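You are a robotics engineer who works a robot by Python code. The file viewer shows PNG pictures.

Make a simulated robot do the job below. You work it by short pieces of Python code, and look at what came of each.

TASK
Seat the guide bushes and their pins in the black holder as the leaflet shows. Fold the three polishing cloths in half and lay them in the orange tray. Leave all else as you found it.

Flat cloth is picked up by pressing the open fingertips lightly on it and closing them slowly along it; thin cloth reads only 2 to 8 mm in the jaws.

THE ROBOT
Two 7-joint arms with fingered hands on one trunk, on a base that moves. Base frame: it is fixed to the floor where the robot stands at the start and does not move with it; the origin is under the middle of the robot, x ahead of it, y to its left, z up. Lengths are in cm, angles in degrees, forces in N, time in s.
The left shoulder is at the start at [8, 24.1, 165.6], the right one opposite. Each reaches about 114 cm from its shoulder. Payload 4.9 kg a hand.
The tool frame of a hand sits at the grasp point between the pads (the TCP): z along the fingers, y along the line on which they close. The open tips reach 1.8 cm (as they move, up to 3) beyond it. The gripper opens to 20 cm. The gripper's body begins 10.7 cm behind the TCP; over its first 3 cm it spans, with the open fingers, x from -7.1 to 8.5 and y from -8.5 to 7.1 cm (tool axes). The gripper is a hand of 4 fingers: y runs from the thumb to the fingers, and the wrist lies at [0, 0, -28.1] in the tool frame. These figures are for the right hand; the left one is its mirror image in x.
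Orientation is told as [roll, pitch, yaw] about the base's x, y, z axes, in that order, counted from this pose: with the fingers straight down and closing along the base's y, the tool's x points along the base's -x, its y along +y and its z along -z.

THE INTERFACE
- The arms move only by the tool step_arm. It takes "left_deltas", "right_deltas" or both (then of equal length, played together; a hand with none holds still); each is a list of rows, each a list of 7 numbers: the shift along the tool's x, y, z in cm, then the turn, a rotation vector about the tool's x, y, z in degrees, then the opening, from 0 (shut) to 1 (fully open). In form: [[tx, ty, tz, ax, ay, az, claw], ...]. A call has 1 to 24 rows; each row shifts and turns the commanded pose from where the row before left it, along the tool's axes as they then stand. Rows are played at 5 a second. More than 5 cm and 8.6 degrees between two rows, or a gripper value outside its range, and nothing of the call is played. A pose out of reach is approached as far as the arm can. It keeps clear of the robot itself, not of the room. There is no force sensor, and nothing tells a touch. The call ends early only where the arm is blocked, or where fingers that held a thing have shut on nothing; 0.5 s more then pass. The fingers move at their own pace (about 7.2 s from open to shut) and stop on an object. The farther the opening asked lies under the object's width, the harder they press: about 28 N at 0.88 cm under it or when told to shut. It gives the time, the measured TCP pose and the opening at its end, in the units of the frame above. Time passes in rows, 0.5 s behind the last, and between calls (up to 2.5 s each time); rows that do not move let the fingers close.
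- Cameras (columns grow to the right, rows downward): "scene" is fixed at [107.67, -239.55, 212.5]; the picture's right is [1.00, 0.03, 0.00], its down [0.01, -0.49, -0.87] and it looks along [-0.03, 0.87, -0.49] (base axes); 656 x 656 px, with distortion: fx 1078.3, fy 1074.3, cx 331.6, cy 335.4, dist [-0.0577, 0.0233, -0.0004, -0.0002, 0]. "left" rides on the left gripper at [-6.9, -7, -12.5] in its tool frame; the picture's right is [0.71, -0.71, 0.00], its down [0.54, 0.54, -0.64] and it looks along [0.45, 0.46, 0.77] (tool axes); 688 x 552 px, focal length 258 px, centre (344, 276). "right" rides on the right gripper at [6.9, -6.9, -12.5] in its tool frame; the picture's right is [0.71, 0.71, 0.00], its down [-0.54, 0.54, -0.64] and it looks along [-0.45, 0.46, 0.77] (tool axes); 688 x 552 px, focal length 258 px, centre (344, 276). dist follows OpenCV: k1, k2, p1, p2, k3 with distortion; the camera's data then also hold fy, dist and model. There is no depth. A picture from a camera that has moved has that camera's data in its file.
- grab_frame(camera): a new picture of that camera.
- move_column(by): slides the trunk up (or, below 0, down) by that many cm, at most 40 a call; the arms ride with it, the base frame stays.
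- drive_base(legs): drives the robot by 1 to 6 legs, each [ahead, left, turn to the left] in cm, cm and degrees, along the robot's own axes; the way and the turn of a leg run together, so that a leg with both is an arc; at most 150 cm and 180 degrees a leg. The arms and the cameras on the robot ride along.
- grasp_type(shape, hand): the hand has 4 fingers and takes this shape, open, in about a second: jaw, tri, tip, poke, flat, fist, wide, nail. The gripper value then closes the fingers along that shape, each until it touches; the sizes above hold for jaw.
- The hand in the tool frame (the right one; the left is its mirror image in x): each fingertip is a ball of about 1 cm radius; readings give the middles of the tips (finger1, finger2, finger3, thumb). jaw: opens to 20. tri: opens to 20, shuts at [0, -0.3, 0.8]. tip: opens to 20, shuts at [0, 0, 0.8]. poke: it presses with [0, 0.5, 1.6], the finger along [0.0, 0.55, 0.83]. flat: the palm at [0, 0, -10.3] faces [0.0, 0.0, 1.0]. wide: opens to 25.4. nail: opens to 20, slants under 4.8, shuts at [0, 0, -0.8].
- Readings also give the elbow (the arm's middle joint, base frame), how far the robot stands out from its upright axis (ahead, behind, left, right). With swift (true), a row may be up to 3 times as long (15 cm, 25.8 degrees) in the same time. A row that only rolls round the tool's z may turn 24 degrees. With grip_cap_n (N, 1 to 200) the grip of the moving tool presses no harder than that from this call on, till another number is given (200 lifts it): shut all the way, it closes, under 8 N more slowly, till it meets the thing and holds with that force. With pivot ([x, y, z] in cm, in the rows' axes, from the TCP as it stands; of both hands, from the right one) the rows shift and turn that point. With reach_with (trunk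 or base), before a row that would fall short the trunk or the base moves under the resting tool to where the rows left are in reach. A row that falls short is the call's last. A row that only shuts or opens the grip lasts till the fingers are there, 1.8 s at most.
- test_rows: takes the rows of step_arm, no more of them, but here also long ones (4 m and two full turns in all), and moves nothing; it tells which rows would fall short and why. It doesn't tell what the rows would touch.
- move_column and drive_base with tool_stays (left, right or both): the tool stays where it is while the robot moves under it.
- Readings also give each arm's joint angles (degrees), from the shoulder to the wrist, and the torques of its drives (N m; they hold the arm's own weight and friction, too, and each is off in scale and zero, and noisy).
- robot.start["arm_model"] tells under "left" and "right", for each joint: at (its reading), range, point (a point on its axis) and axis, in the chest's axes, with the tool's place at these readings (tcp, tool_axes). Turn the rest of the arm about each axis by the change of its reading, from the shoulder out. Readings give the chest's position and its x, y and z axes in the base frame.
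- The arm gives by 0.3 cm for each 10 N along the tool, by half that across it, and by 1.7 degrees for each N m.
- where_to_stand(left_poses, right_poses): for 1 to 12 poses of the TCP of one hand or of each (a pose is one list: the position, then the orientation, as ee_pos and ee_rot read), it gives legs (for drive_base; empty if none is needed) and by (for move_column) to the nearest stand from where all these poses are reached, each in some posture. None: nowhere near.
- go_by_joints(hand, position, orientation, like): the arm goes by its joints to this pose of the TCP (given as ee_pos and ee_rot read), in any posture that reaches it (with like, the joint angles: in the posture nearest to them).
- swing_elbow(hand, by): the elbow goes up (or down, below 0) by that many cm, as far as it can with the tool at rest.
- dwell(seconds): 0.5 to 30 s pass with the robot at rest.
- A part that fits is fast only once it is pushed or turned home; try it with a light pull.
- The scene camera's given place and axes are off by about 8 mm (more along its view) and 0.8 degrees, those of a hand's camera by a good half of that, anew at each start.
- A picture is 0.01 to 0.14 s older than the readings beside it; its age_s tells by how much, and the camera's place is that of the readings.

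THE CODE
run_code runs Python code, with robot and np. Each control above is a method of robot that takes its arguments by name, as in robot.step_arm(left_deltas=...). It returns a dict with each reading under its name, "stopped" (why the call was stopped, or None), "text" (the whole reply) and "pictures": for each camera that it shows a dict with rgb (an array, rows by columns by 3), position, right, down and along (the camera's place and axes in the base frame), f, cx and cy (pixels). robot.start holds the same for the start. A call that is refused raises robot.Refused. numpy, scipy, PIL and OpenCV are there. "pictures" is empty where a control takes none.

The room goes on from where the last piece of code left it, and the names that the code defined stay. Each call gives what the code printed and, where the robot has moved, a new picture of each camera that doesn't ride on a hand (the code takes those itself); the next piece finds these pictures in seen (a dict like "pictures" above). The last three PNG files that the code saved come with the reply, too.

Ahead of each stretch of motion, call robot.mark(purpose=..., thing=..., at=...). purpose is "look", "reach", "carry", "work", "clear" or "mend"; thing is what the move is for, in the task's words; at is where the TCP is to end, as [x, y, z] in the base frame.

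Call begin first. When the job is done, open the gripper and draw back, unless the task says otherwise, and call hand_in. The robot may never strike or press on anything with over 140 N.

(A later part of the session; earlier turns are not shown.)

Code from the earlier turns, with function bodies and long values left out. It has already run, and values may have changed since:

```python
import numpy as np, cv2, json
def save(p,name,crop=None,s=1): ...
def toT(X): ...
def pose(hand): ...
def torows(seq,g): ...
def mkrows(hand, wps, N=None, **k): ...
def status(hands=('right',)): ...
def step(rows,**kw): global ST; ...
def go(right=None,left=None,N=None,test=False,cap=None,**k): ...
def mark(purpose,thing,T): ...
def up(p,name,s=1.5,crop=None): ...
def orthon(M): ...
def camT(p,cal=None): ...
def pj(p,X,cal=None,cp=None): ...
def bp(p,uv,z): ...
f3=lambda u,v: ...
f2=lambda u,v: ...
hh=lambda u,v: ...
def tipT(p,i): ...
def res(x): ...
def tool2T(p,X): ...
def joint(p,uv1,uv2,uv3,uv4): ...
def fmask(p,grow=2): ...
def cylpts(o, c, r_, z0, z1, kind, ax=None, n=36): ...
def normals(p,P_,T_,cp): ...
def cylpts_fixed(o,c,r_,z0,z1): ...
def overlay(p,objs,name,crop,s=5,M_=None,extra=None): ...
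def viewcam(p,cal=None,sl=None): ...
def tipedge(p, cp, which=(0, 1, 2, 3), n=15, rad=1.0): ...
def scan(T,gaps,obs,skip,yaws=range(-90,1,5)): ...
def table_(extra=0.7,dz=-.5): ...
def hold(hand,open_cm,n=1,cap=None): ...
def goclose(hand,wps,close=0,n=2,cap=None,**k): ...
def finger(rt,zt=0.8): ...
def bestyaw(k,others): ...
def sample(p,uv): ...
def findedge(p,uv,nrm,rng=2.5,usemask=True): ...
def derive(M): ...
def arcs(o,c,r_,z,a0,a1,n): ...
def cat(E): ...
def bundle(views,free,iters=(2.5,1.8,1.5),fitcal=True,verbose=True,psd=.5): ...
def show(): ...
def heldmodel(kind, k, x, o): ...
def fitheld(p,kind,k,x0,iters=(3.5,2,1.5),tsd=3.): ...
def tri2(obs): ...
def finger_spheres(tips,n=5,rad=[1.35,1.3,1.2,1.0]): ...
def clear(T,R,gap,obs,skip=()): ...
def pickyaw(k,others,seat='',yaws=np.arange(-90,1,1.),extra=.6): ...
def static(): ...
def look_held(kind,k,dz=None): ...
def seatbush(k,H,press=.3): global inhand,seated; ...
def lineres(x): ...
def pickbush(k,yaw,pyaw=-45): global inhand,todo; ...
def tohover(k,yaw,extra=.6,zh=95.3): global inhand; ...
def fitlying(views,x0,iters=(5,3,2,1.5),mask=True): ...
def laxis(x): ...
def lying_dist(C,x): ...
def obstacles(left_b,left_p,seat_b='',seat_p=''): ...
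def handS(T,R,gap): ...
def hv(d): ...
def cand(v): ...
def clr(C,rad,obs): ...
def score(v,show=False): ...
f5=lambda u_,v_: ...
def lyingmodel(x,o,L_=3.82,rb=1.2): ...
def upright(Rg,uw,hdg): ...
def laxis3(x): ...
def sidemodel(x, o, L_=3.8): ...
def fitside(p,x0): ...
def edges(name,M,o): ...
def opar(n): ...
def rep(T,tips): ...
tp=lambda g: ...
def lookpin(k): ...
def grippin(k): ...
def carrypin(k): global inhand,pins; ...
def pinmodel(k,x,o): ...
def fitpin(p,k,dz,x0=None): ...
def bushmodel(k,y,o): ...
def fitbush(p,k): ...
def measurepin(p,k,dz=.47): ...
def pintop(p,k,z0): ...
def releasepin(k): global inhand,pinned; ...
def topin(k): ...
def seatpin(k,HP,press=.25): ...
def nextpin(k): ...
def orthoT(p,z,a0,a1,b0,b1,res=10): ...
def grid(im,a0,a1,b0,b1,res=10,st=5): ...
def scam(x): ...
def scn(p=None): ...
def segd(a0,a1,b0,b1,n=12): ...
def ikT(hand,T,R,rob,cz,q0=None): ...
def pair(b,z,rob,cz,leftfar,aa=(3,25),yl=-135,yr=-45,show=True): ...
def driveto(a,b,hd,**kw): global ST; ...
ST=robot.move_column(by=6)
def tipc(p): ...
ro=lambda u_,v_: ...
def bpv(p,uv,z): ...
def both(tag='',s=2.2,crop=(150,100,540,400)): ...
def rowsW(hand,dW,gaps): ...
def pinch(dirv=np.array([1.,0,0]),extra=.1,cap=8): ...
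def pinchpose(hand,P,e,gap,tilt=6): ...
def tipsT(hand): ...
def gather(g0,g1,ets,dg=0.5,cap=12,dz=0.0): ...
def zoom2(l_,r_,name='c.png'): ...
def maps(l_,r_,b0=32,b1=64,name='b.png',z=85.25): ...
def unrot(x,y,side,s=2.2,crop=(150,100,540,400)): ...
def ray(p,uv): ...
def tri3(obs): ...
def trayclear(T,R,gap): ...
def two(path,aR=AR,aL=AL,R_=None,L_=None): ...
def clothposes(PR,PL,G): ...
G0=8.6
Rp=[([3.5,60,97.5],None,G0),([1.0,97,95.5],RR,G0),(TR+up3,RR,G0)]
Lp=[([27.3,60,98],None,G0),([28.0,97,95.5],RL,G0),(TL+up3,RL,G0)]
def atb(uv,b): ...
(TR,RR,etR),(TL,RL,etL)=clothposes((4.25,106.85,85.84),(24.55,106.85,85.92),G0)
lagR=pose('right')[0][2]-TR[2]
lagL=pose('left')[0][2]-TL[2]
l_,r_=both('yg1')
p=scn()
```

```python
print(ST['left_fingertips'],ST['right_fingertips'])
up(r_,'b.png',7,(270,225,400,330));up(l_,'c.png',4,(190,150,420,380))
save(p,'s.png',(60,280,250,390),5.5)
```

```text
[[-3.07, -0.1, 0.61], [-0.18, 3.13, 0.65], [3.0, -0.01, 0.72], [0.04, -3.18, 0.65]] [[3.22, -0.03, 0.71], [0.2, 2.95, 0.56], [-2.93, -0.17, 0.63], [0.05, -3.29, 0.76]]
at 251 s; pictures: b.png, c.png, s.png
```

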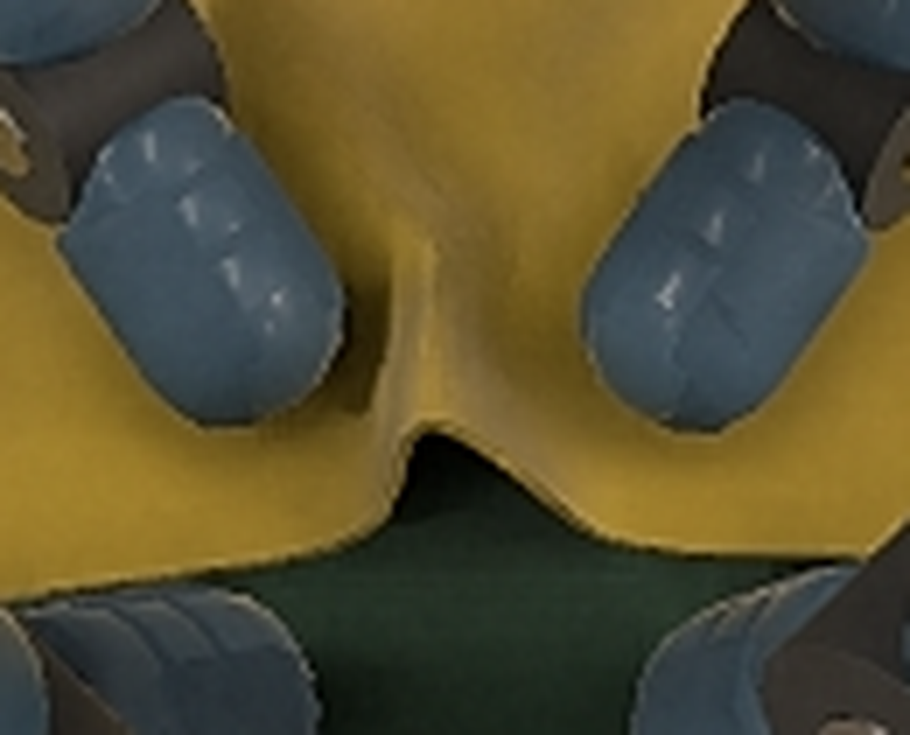

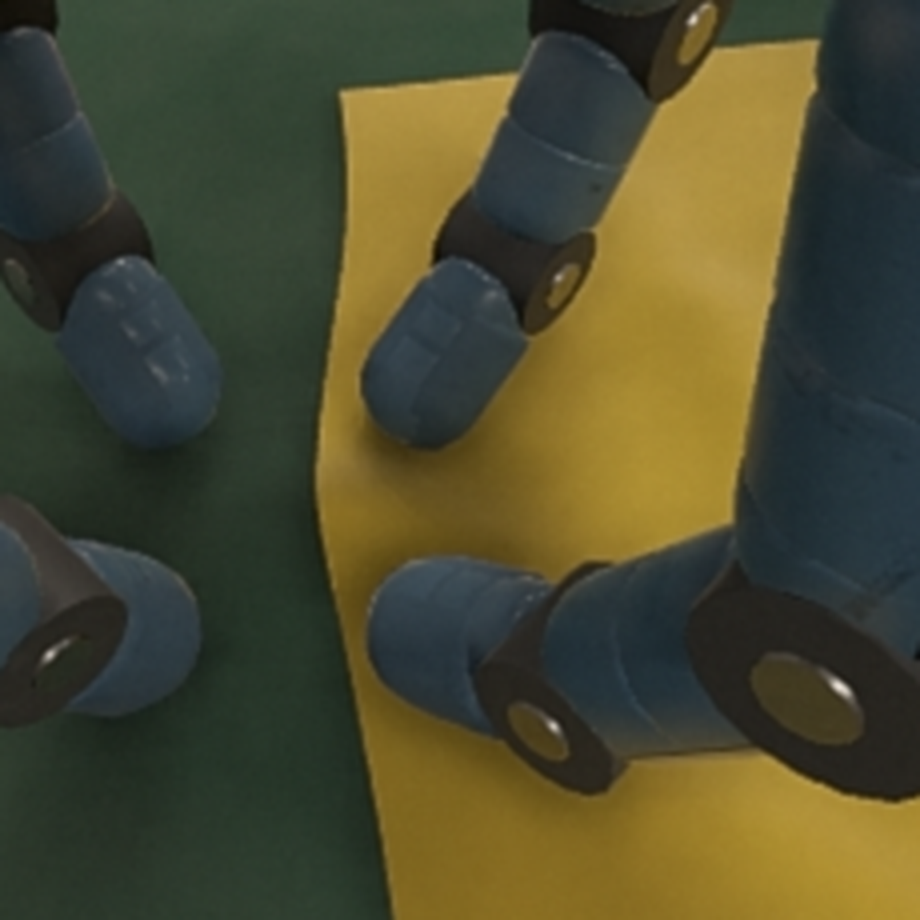

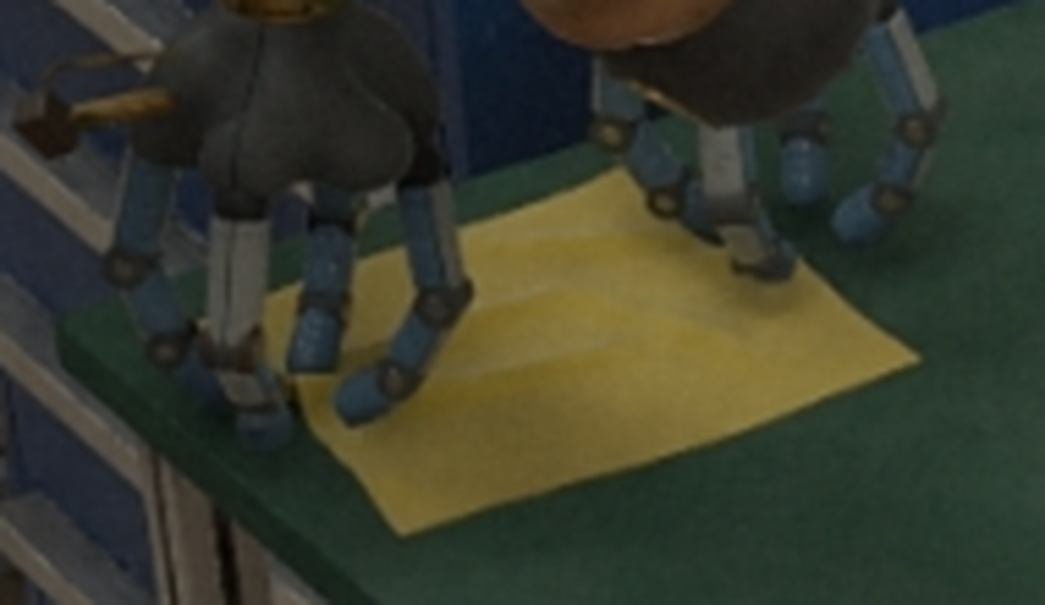

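```python
mark('work','yellow polishing cloth',TR+[2.4,0,-.4])
n=9;gs=np.linspace(4.7,2.0,n+1)[1:];rows={}
for hd,et,dz,k in (('left',etL,[-.08,-.07,-.03,0,0,0,0,0,0],1.35),('right',etR,[-.011]*9,1.0)):
    R=pose(hd)[1];rows[hd]=[[float(x) for x in et*.15*.7071*k+R.T@[0,0,dz[i]]]+[0,0,0,float(gs[i]/20)] for i in range(n)]
step(rows,grip_cap_n=16)
print(tipsT('left'),tipsT('right'))
l_,r_=both('yg2');maps(l_,r_,90,122);zoom2(l_,r_)
```

```text
t=252.9 left T=[ 25.38 106.9   86.56] eul=[ -4.3   4.2 135.2] gap=2.27 q=[85.4, 81.8, -139.7, 120.8, 44.0, -53.5, -56.9] stop=None
t=252.9 right T=[  3.01 106.97  86.57] eul=[ -4.4   4.3 -45.3] gap=2.29 q=[-35.6, 49.5, -85.1, 75.7, 55.6, -84.4, 44.5] stop=None
[[ 24.86 107.83  86.2 ]
 [ 24.75 106.07  86.21]
 [ 26.28 106.18  86.36]
 [ 26.41 107.89  86.28]] [[  1.9  108.01  86.2 ]
 [  3.86 107.93  86.04]
 [  3.75 105.96  86.08]
 [  1.78 105.87  86.14]]
at 253 s; pictures: scene, a.png, b.png, c.png
```

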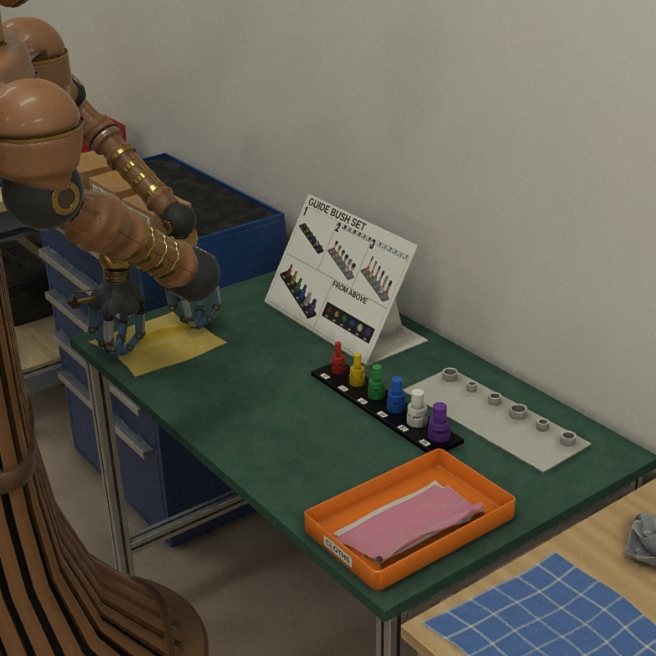

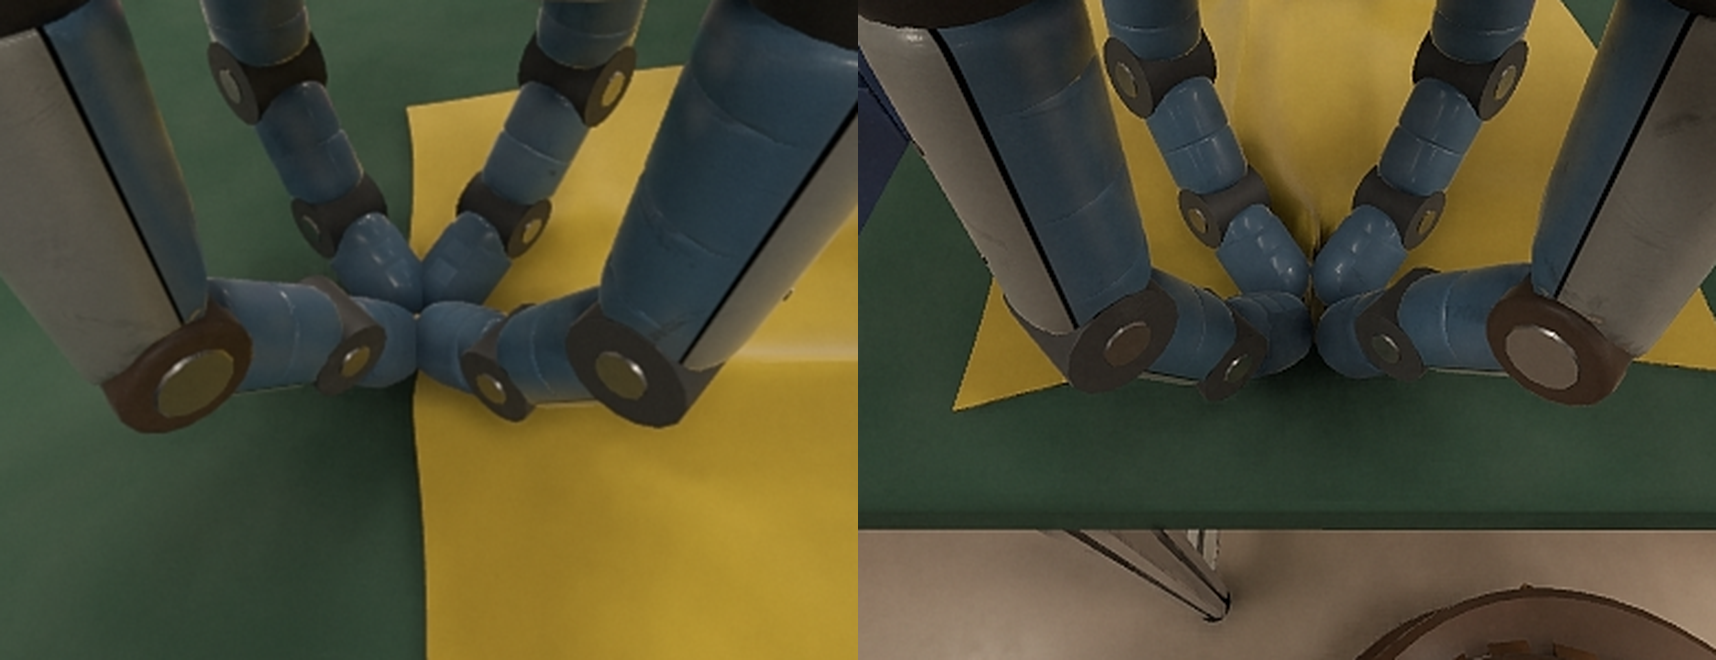

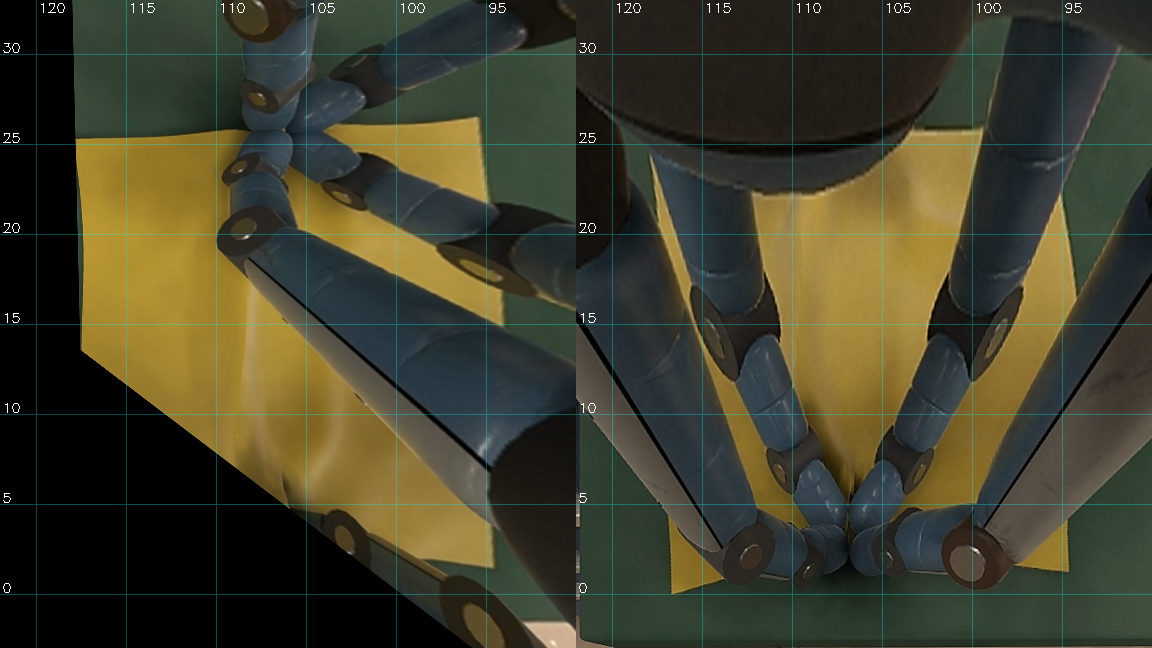

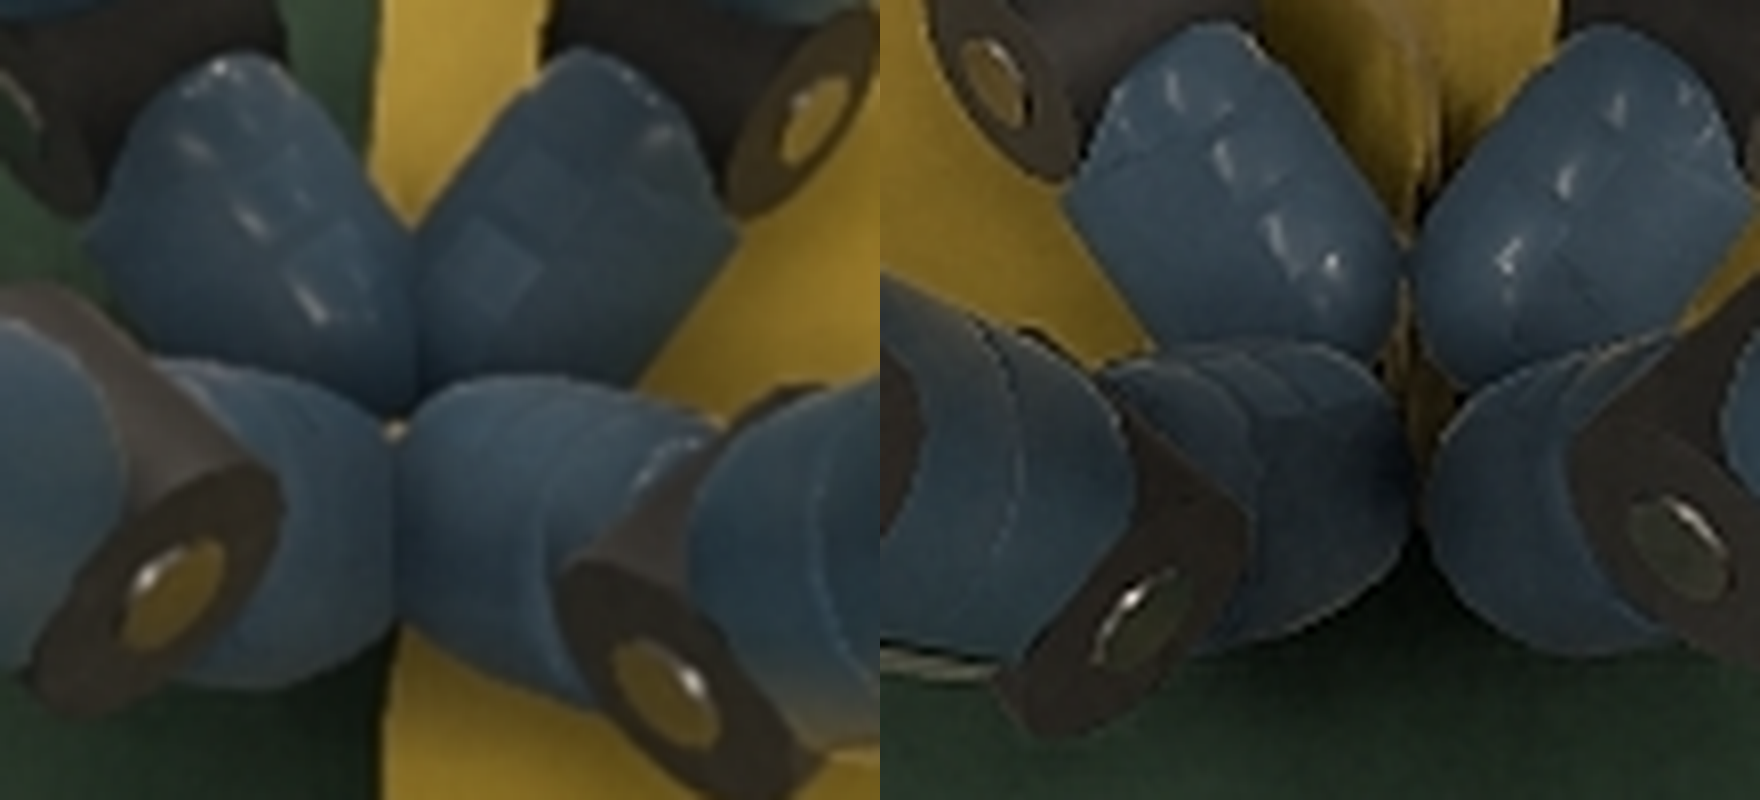

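```python
mark('mend','yellow polishing cloth',[1.7,105.6,89.6])
gs=[2.7,3.0,3.3,3.8,4.4,5.0,5.6,6.2,6.8,7.2]
dz=[.25,.5,.8,.8,.5,.2,0,0,0,0]
sh=np.array([0,0,0,.1,.15,.2,.2,.15,.1,.1])
dR=[[-1.2*s,-1.3*s,z] for s,z in zip(sh,dz)];dL=[[1.1*s,0,z] for s,z in zip(sh,dz)]
step({'left':rowsW('left',dL,gs),'right':rowsW('right',dR,gs)})
print(tipsT('left'),tipsT('right'))
l_,r_=both('yre');maps(l_,r_,90,122)
p=scn();save(grid(orthoT(p,85.25,-3,33,90,122,18),-3,33,90,122,18),'s.png')
```

```text
t=255.4 left T=[ 26.55 106.82  89.62] eul=[ -4.3   4.2 135.2] gap=7.07 q=[84.8, 85.0, -137.4, 122.9, 47.6, -54.0, -57.3] stop=None
t=255.4 right T=[  1.8  105.61  89.57] eul=[ -4.4   4.2 -45.3] gap=7.25 q=[-32.4, 49.9, -86.2, 82.9, 55.7, -88.0, 47.8] stop=None
[[ 23.41 110.02  88.45]
 [ 23.49 103.59  88.54]
 [ 29.76 103.64  89.14]
 [ 29.83 110.1   89.16]] [[ -1.48 108.82  89.08]
 [  4.88 108.73  88.42]
 [  4.86 102.46  88.42]
 [ -1.57 102.31  89.13]]
at 255 s; pictures: scene, a.png, b.png, s.png
```

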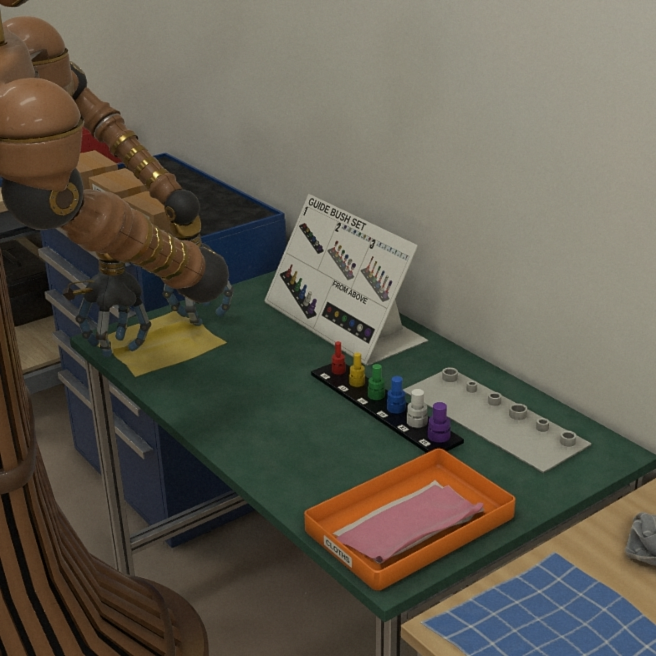

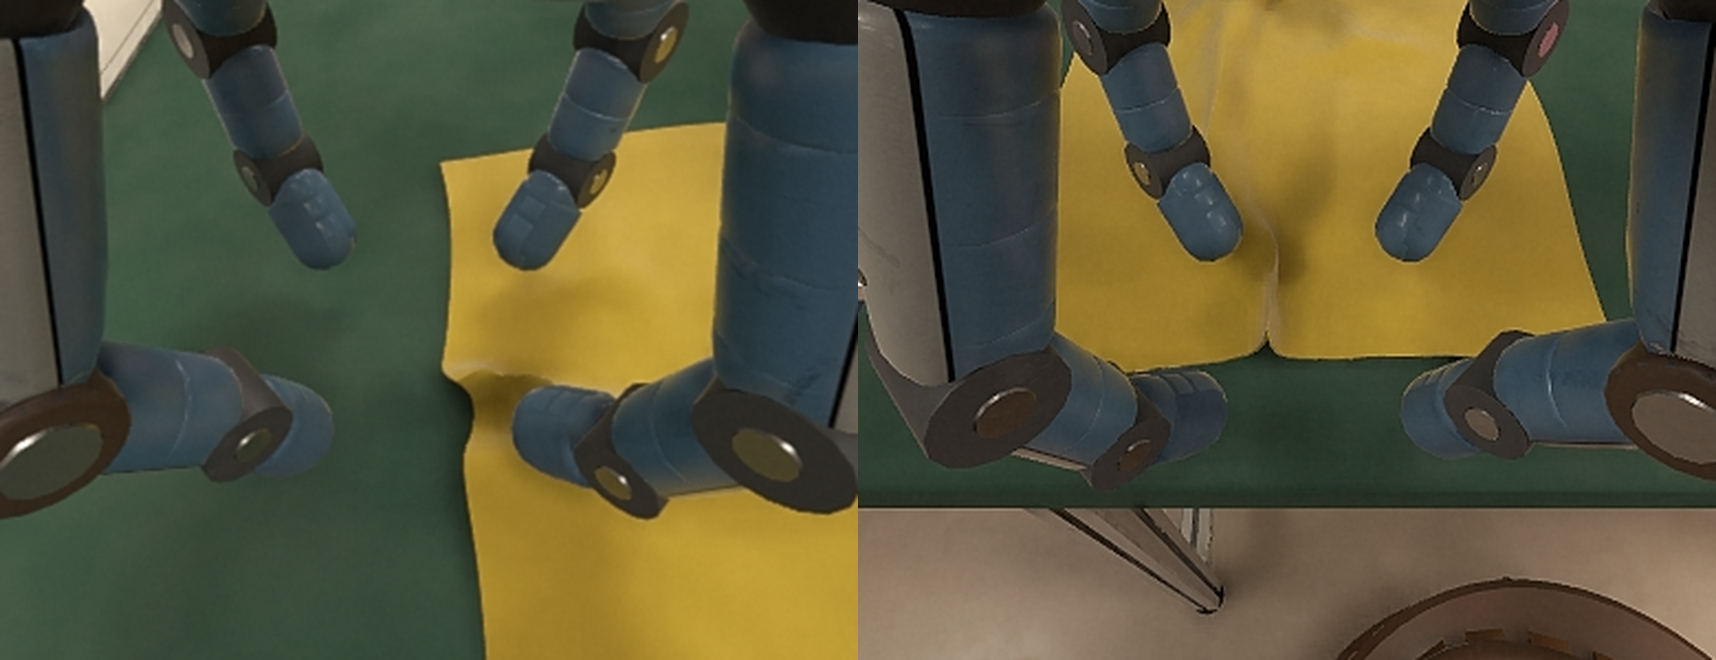

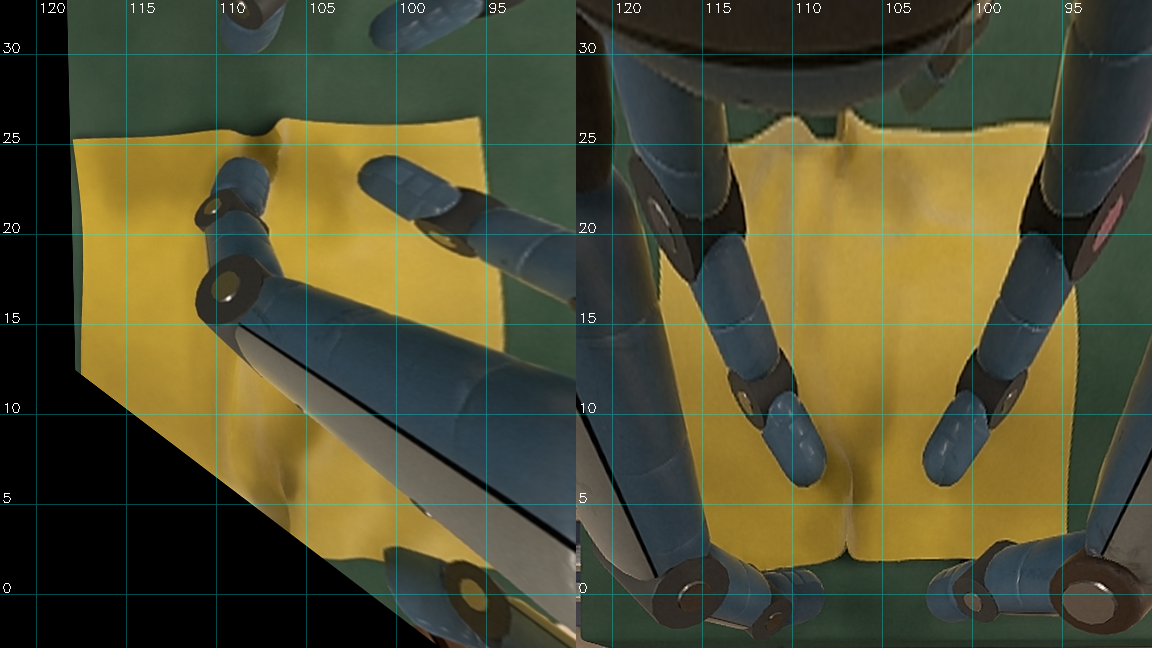

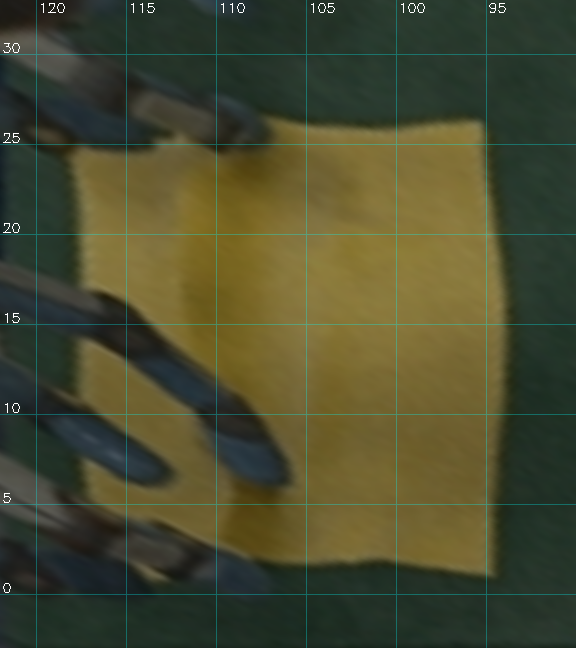

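```python
G1=7.2
ev=lambda d:np.array([np.cos(np.radians(d)),np.sin(np.radians(d)),0])
TR,RR,etR=pinchpose('right',(4.55,105.7,85.75),ev(1),G1)
TL,RL,etL=pinchpose('left',(23.3,107.2,85.8),ev(184),G1)
mark('mend','yellow polishing cloth',TR)
go(right=[(TR+[0,0,1.3],RR),(TR,RR)],left=[(TL+[0,0,1.3],RL),(TL,RL)],v=1.0,blend=.5)
print(TR,TL);print(tipsT('left'),tipsT('right'))
l0,r0=both('yd2')
def gather2(g0,g1,spec,dg=.3,cap=18):
    n=int(round((g0-g1)/dg));gs=np.linspace(g0,g1,n+1);rows={}
    for hd,(et,dW) in spec.items():
        R=pose(hd)[1];rows[hd]=[[float(x) for x in et*(gs[i]-gs[i+1])/2*.7071+R.T@np.array(dW)/n]+[0,0,0,float(gs[i+1]/20)] for i in range(n)]
    step(rows,grip_cap_n=cap)
mark('work','yellow polishing cloth',TR+[1.9,.8,-.3])
gather2(7.2,4.8,{'left':(etL,[0,0,-.05]),'right':(etR,[0,.45,-.05])})
print(tipsT('left'),tipsT('right'))
l_,r_=both('yg3');maps(l_,r_,90,122)
p=scn();save(grid(orthoT(p,85.25,-3,33,90,122,18),-3,33,90,122,18),'s.png')
```

```text
t=256.7 left T=[ 26.35 107.39  87.23] eul=[ -3.9   3.9 138.4] gap=7.15 q=[85.2, 82.5, -138.4, 119.8, 46.9, -53.5, -56.0] stop=None
t=256.7 right T=[  1.48 105.66  87.15] eul=[ -3.8   4.  -43.8] gap=7.33 q=[-33.1, 48.7, -86.9, 80.5, 54.2, -85.7, 45.6] stop=None
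[  1.4  105.65  86.89] [ 26.44 107.42  86.94]
[[ 23.12 110.44  86.25]
 [ 23.49 104.02  86.11]
 [ 29.72 104.39  86.72]
 [ 29.44 110.85  86.73]] [[ -1.88 108.79  86.64]
 [  4.34 108.96  86.2 ]
 [  4.63 102.45  86.2 ]
 [ -1.8  102.28  86.66]]
t=258.8 left T=[ 25.57 107.41  86.72] eul=[ -4.1   4.1 138.4] gap=4.65 q=[86.0, 81.9, -139.2, 120.5, 44.8, -53.9, -55.0] stop=None
t=258.8 right T=[  2.32 106.08  86.87] eul=[ -4.1   4.3 -43.8] gap=4.88 q=[-33.8, 49.5, -86.8, 78.7, 55.4, -84.7, 44.6] stop=None
[[ 24.04 108.85  86.37]
 [ 24.14 105.78  86.36]
 [ 27.09 106.03  86.67]
 [ 27.25 109.28  86.48]] [[  0.07 108.14  86.43]
 [  4.2  108.14  86.05]
 [  4.21 104.04  86.03]
 [  0.05 103.76  86.45]]
at 259 s; pictures: scene, a.png, b.png, s.png
```

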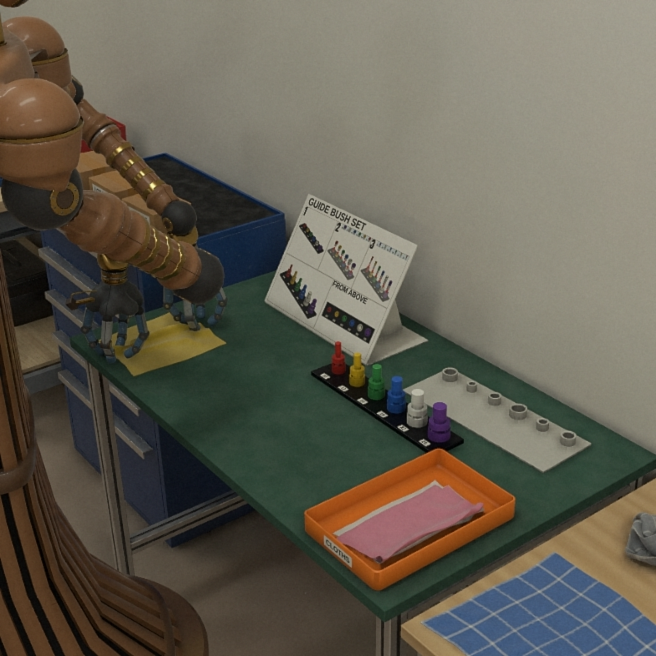

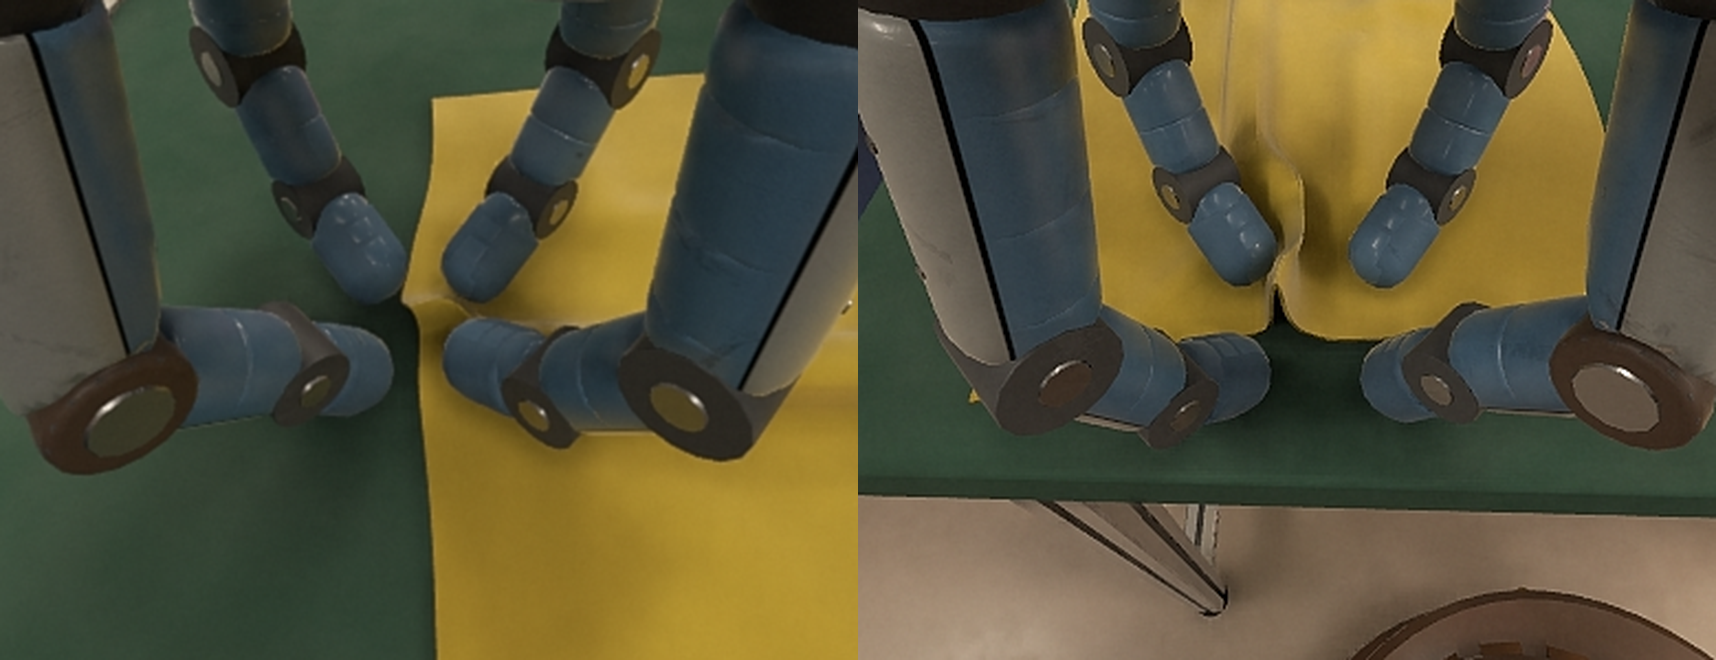

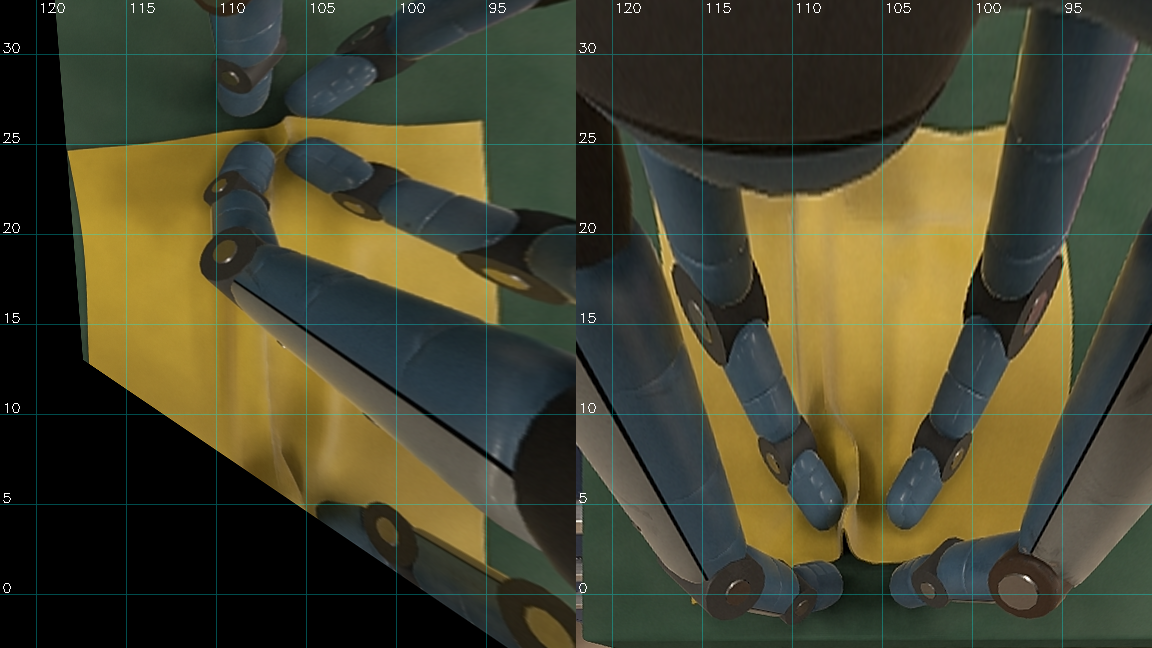

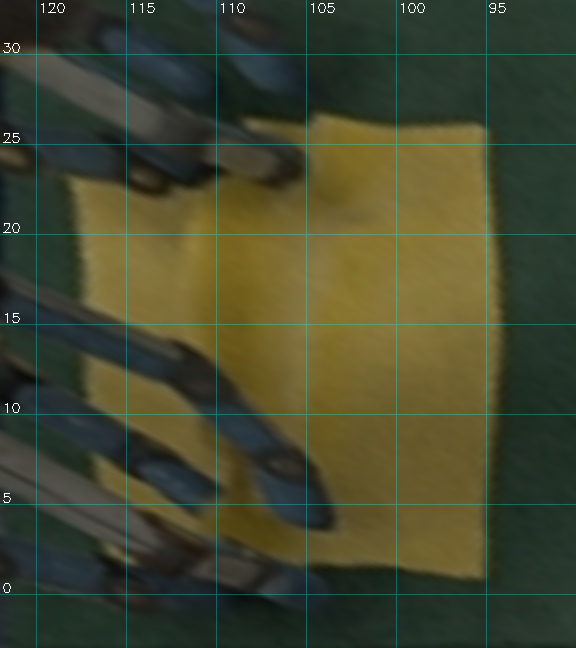

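```python
mark('mend','yellow polishing cloth',[26.6,107.2,89.4])
n=9;gs=np.linspace(4.8,2.0,n+1);R=pose('right')[1];dz=[-.13,-.1,-.03,0,0,0,0,0,0]
rowsR=[[float(x) for x in etR*(gs[i]-gs[i+1])/2*.7071+R.T@[0,.65/n,dz[i]]]+[0,0,0,float(gs[i+1]/20)] for i in range(n)]
gl=[4.65,4.8,5.3,5.85,6.4,6.95,7.5,8.0,8.0];zl=[1.2,1.0,.5,.1,0,0,0,0,0];sh=[0,0,.15,.2,.2,.2,.15,.1,0]
step({'right':rowsR,'left':rowsW('left',[[1.5*s,-.2*s,z] for s,z in zip(sh,zl)],gl)},grip_cap_n=12)
print(tipsT('left'),tipsT('right'))
l_,r_=both('yg4');maps(l_,r_,90,122)
p=scn();save(grid(orthoT(p,85.25,-3,33,90,122,18),-3,33,90,122,18),'s.png')
```

```text
t=261.4 right T=[  3.43 106.79  86.5 ] eul=[ -4.    4.4 -43.8] gap=2.54 q=[-35.1, 50.0, -85.9, 75.8, 55.9, -83.8, 43.0] stop=None
t=261.4 left T=[ 27.11 107.22  89.53] eul=[ -4.2   4.1 138.4] gap=7.96 q=[85.5, 84.4, -136.4, 122.0, 48.7, -54.7, -56.1] stop=None
[[ 23.5  110.53  88.34]
 [ 23.94 103.51  88.36]
 [ 30.91 103.94  89.05]
 [ 30.43 110.9   89.07]] [[  2.59 107.56  86.38]
 [  4.13 107.78  86.16]
 [  4.09 105.71  86.14]
 [  2.39 105.72  86.17]]
at 261 s; pictures: scene, a.png, b.png, s.png
```

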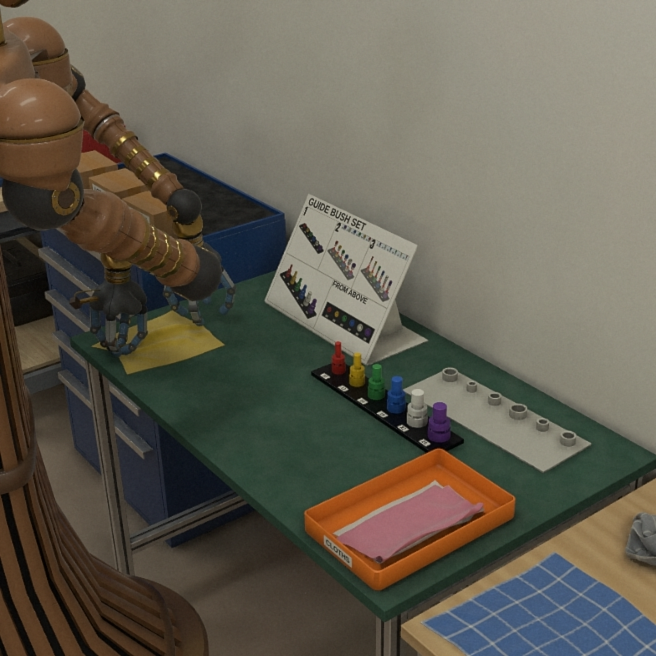

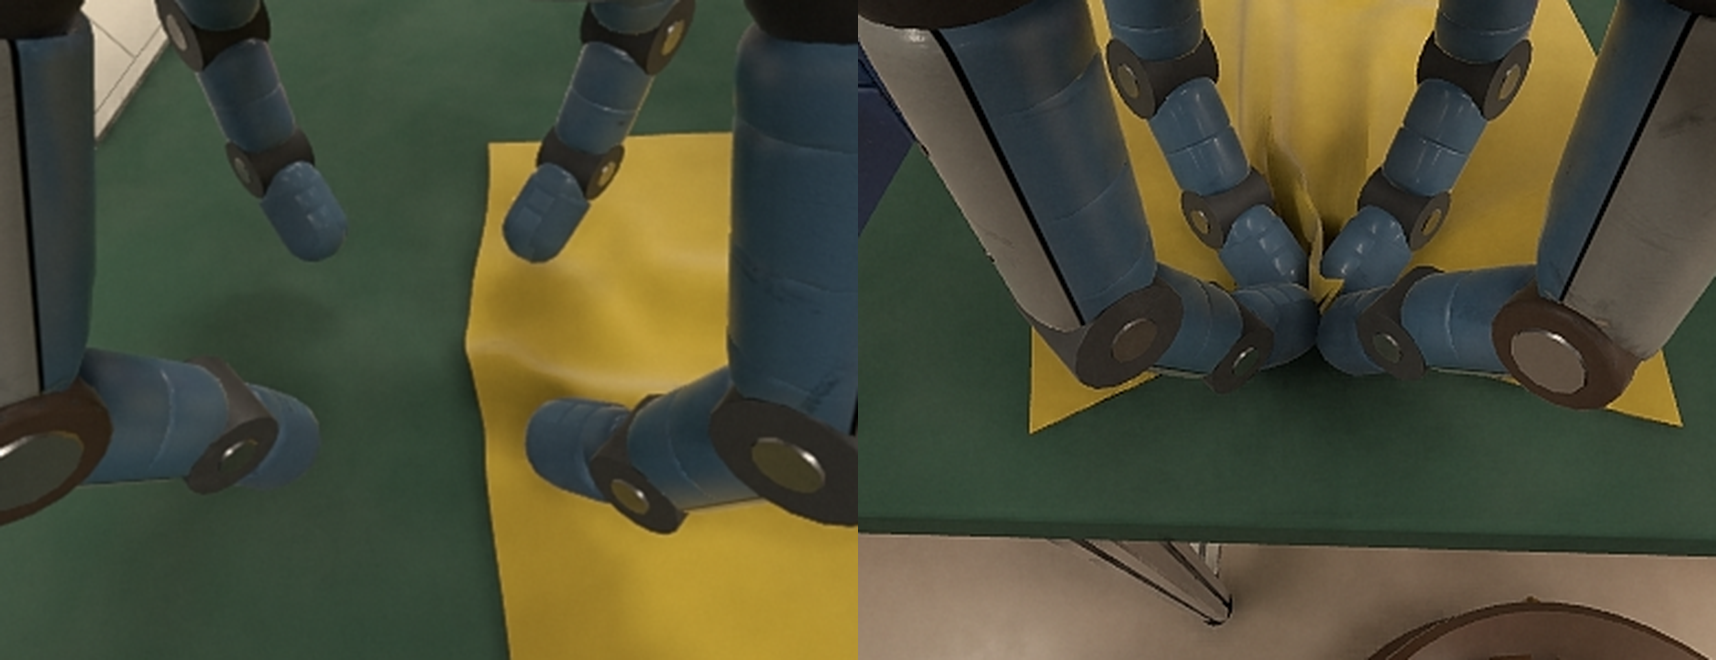

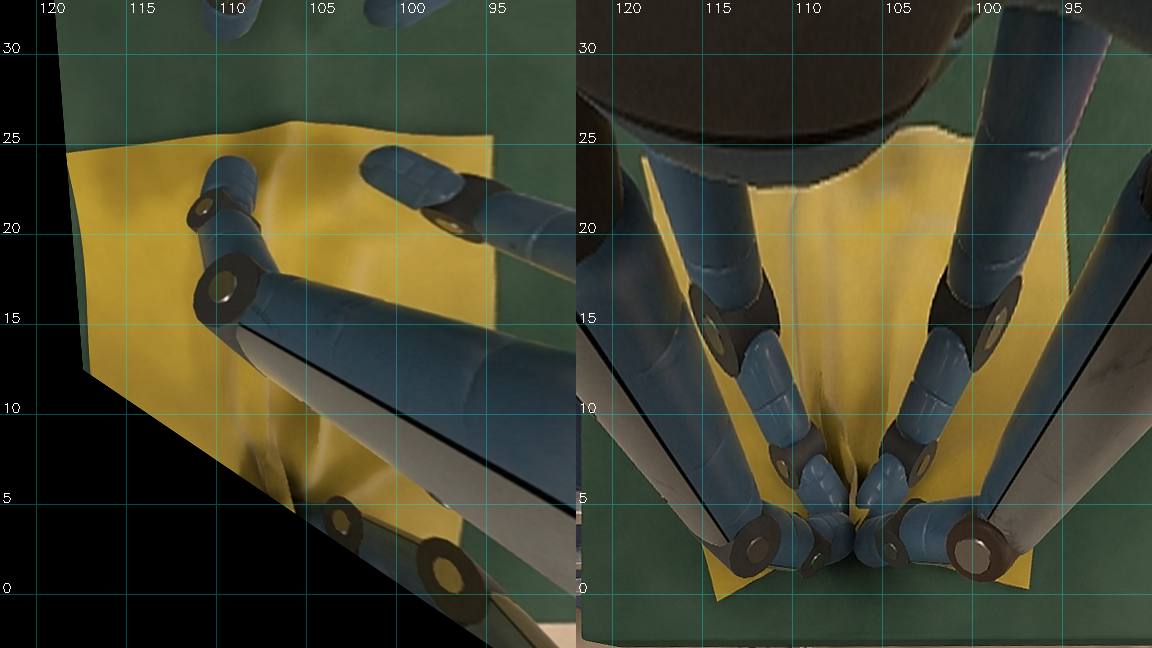

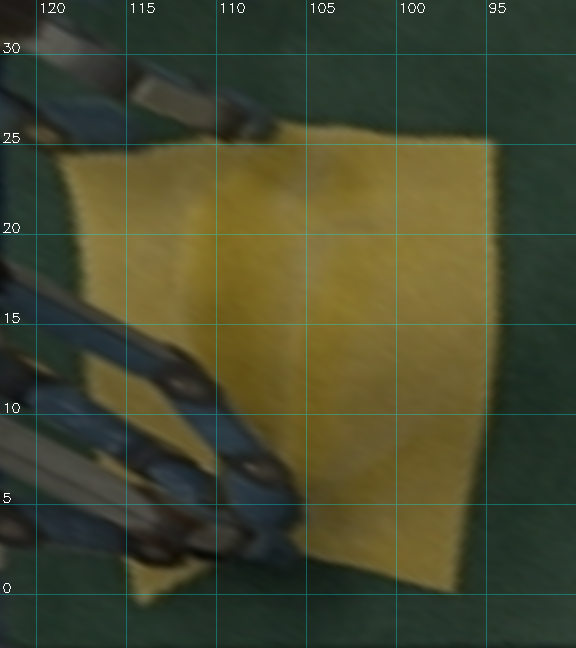

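```python
G1=8.0
TL,RL,etL=pinchpose('left',(23.4,106.85,85.6),ev(183),G1)
mark('mend','yellow polishing cloth',TL)
rl=mkrows('left',[(TL+[0,0,1.5],RL,G1),(TL,RL,G1)],v=1.0,blend=.5)
rr=rowsW('right',[[0,0,.15],[0,0,.15]]+[[0,0,0]]*(len(rl)-2),[0]*len(rl))
step({'left':rl,'right':rr},grip_cap_n=12)
print(TL);print(tipsT('left'),tipsT('right'))
mark('work','yellow polishing cloth',TL+[-2.1,0,-.3])
gather2(8.0,4.7,{'left':(etL,[0,0,0])},cap=12)
print(tipsT('left'),tipsT('right'))
l_,r_=both('yg5');maps(l_,r_,90,122)
p=scn();save(grid(orthoT(p,85.25,-3,33,90,122,18),-3,33,90,122,18),'s.png')
```

```text
t=262.7 left T=[ 26.64 106.96  87.24] eul=[ -4.    3.5 137.9] gap=8.03 q=[84.5, 82.2, -137.9, 119.6, 47.4, -54.3, -56.4] stop=None
t=262.7 right T=[  3.28 106.73  86.65] eul=[ -4.    4.4 -43.8] gap=2.43 q=[-35.1, 49.9, -85.8, 75.9, 56.0, -84.0, 43.0] stop=None
[ 26.83 107.03  86.77]
[[ 23.13 110.39  86.11]
 [ 23.54 103.26  86.16]
 [ 30.4  103.65  86.71]
 [ 29.99 110.61  86.77]] [[  2.44 107.5   86.53]
 [  3.82 107.75  86.16]
 [  3.93 105.7   86.24]
 [  2.24 105.66  86.32]]
t=267.3 left T=[ 25.68 106.97  86.6 ] eul=[ -4.3   4.2 137.9] gap=4.58 q=[85.8, 81.3, -138.9, 120.5, 44.5, -54.4, -55.2] stop=None
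[[ 24.25 108.29  86.25]
 [ 24.29 105.46  86.21]
 [ 27.24 105.54  86.55]
 [ 27.34 108.78  86.38]] [[  2.49 107.54  86.53]
 [  3.86 107.79  86.16]
 [  3.98 105.74  86.24]
 [  2.29 105.7   86.32]]
at 268 s; pictures: scene, a.png, b.png, s.png
```

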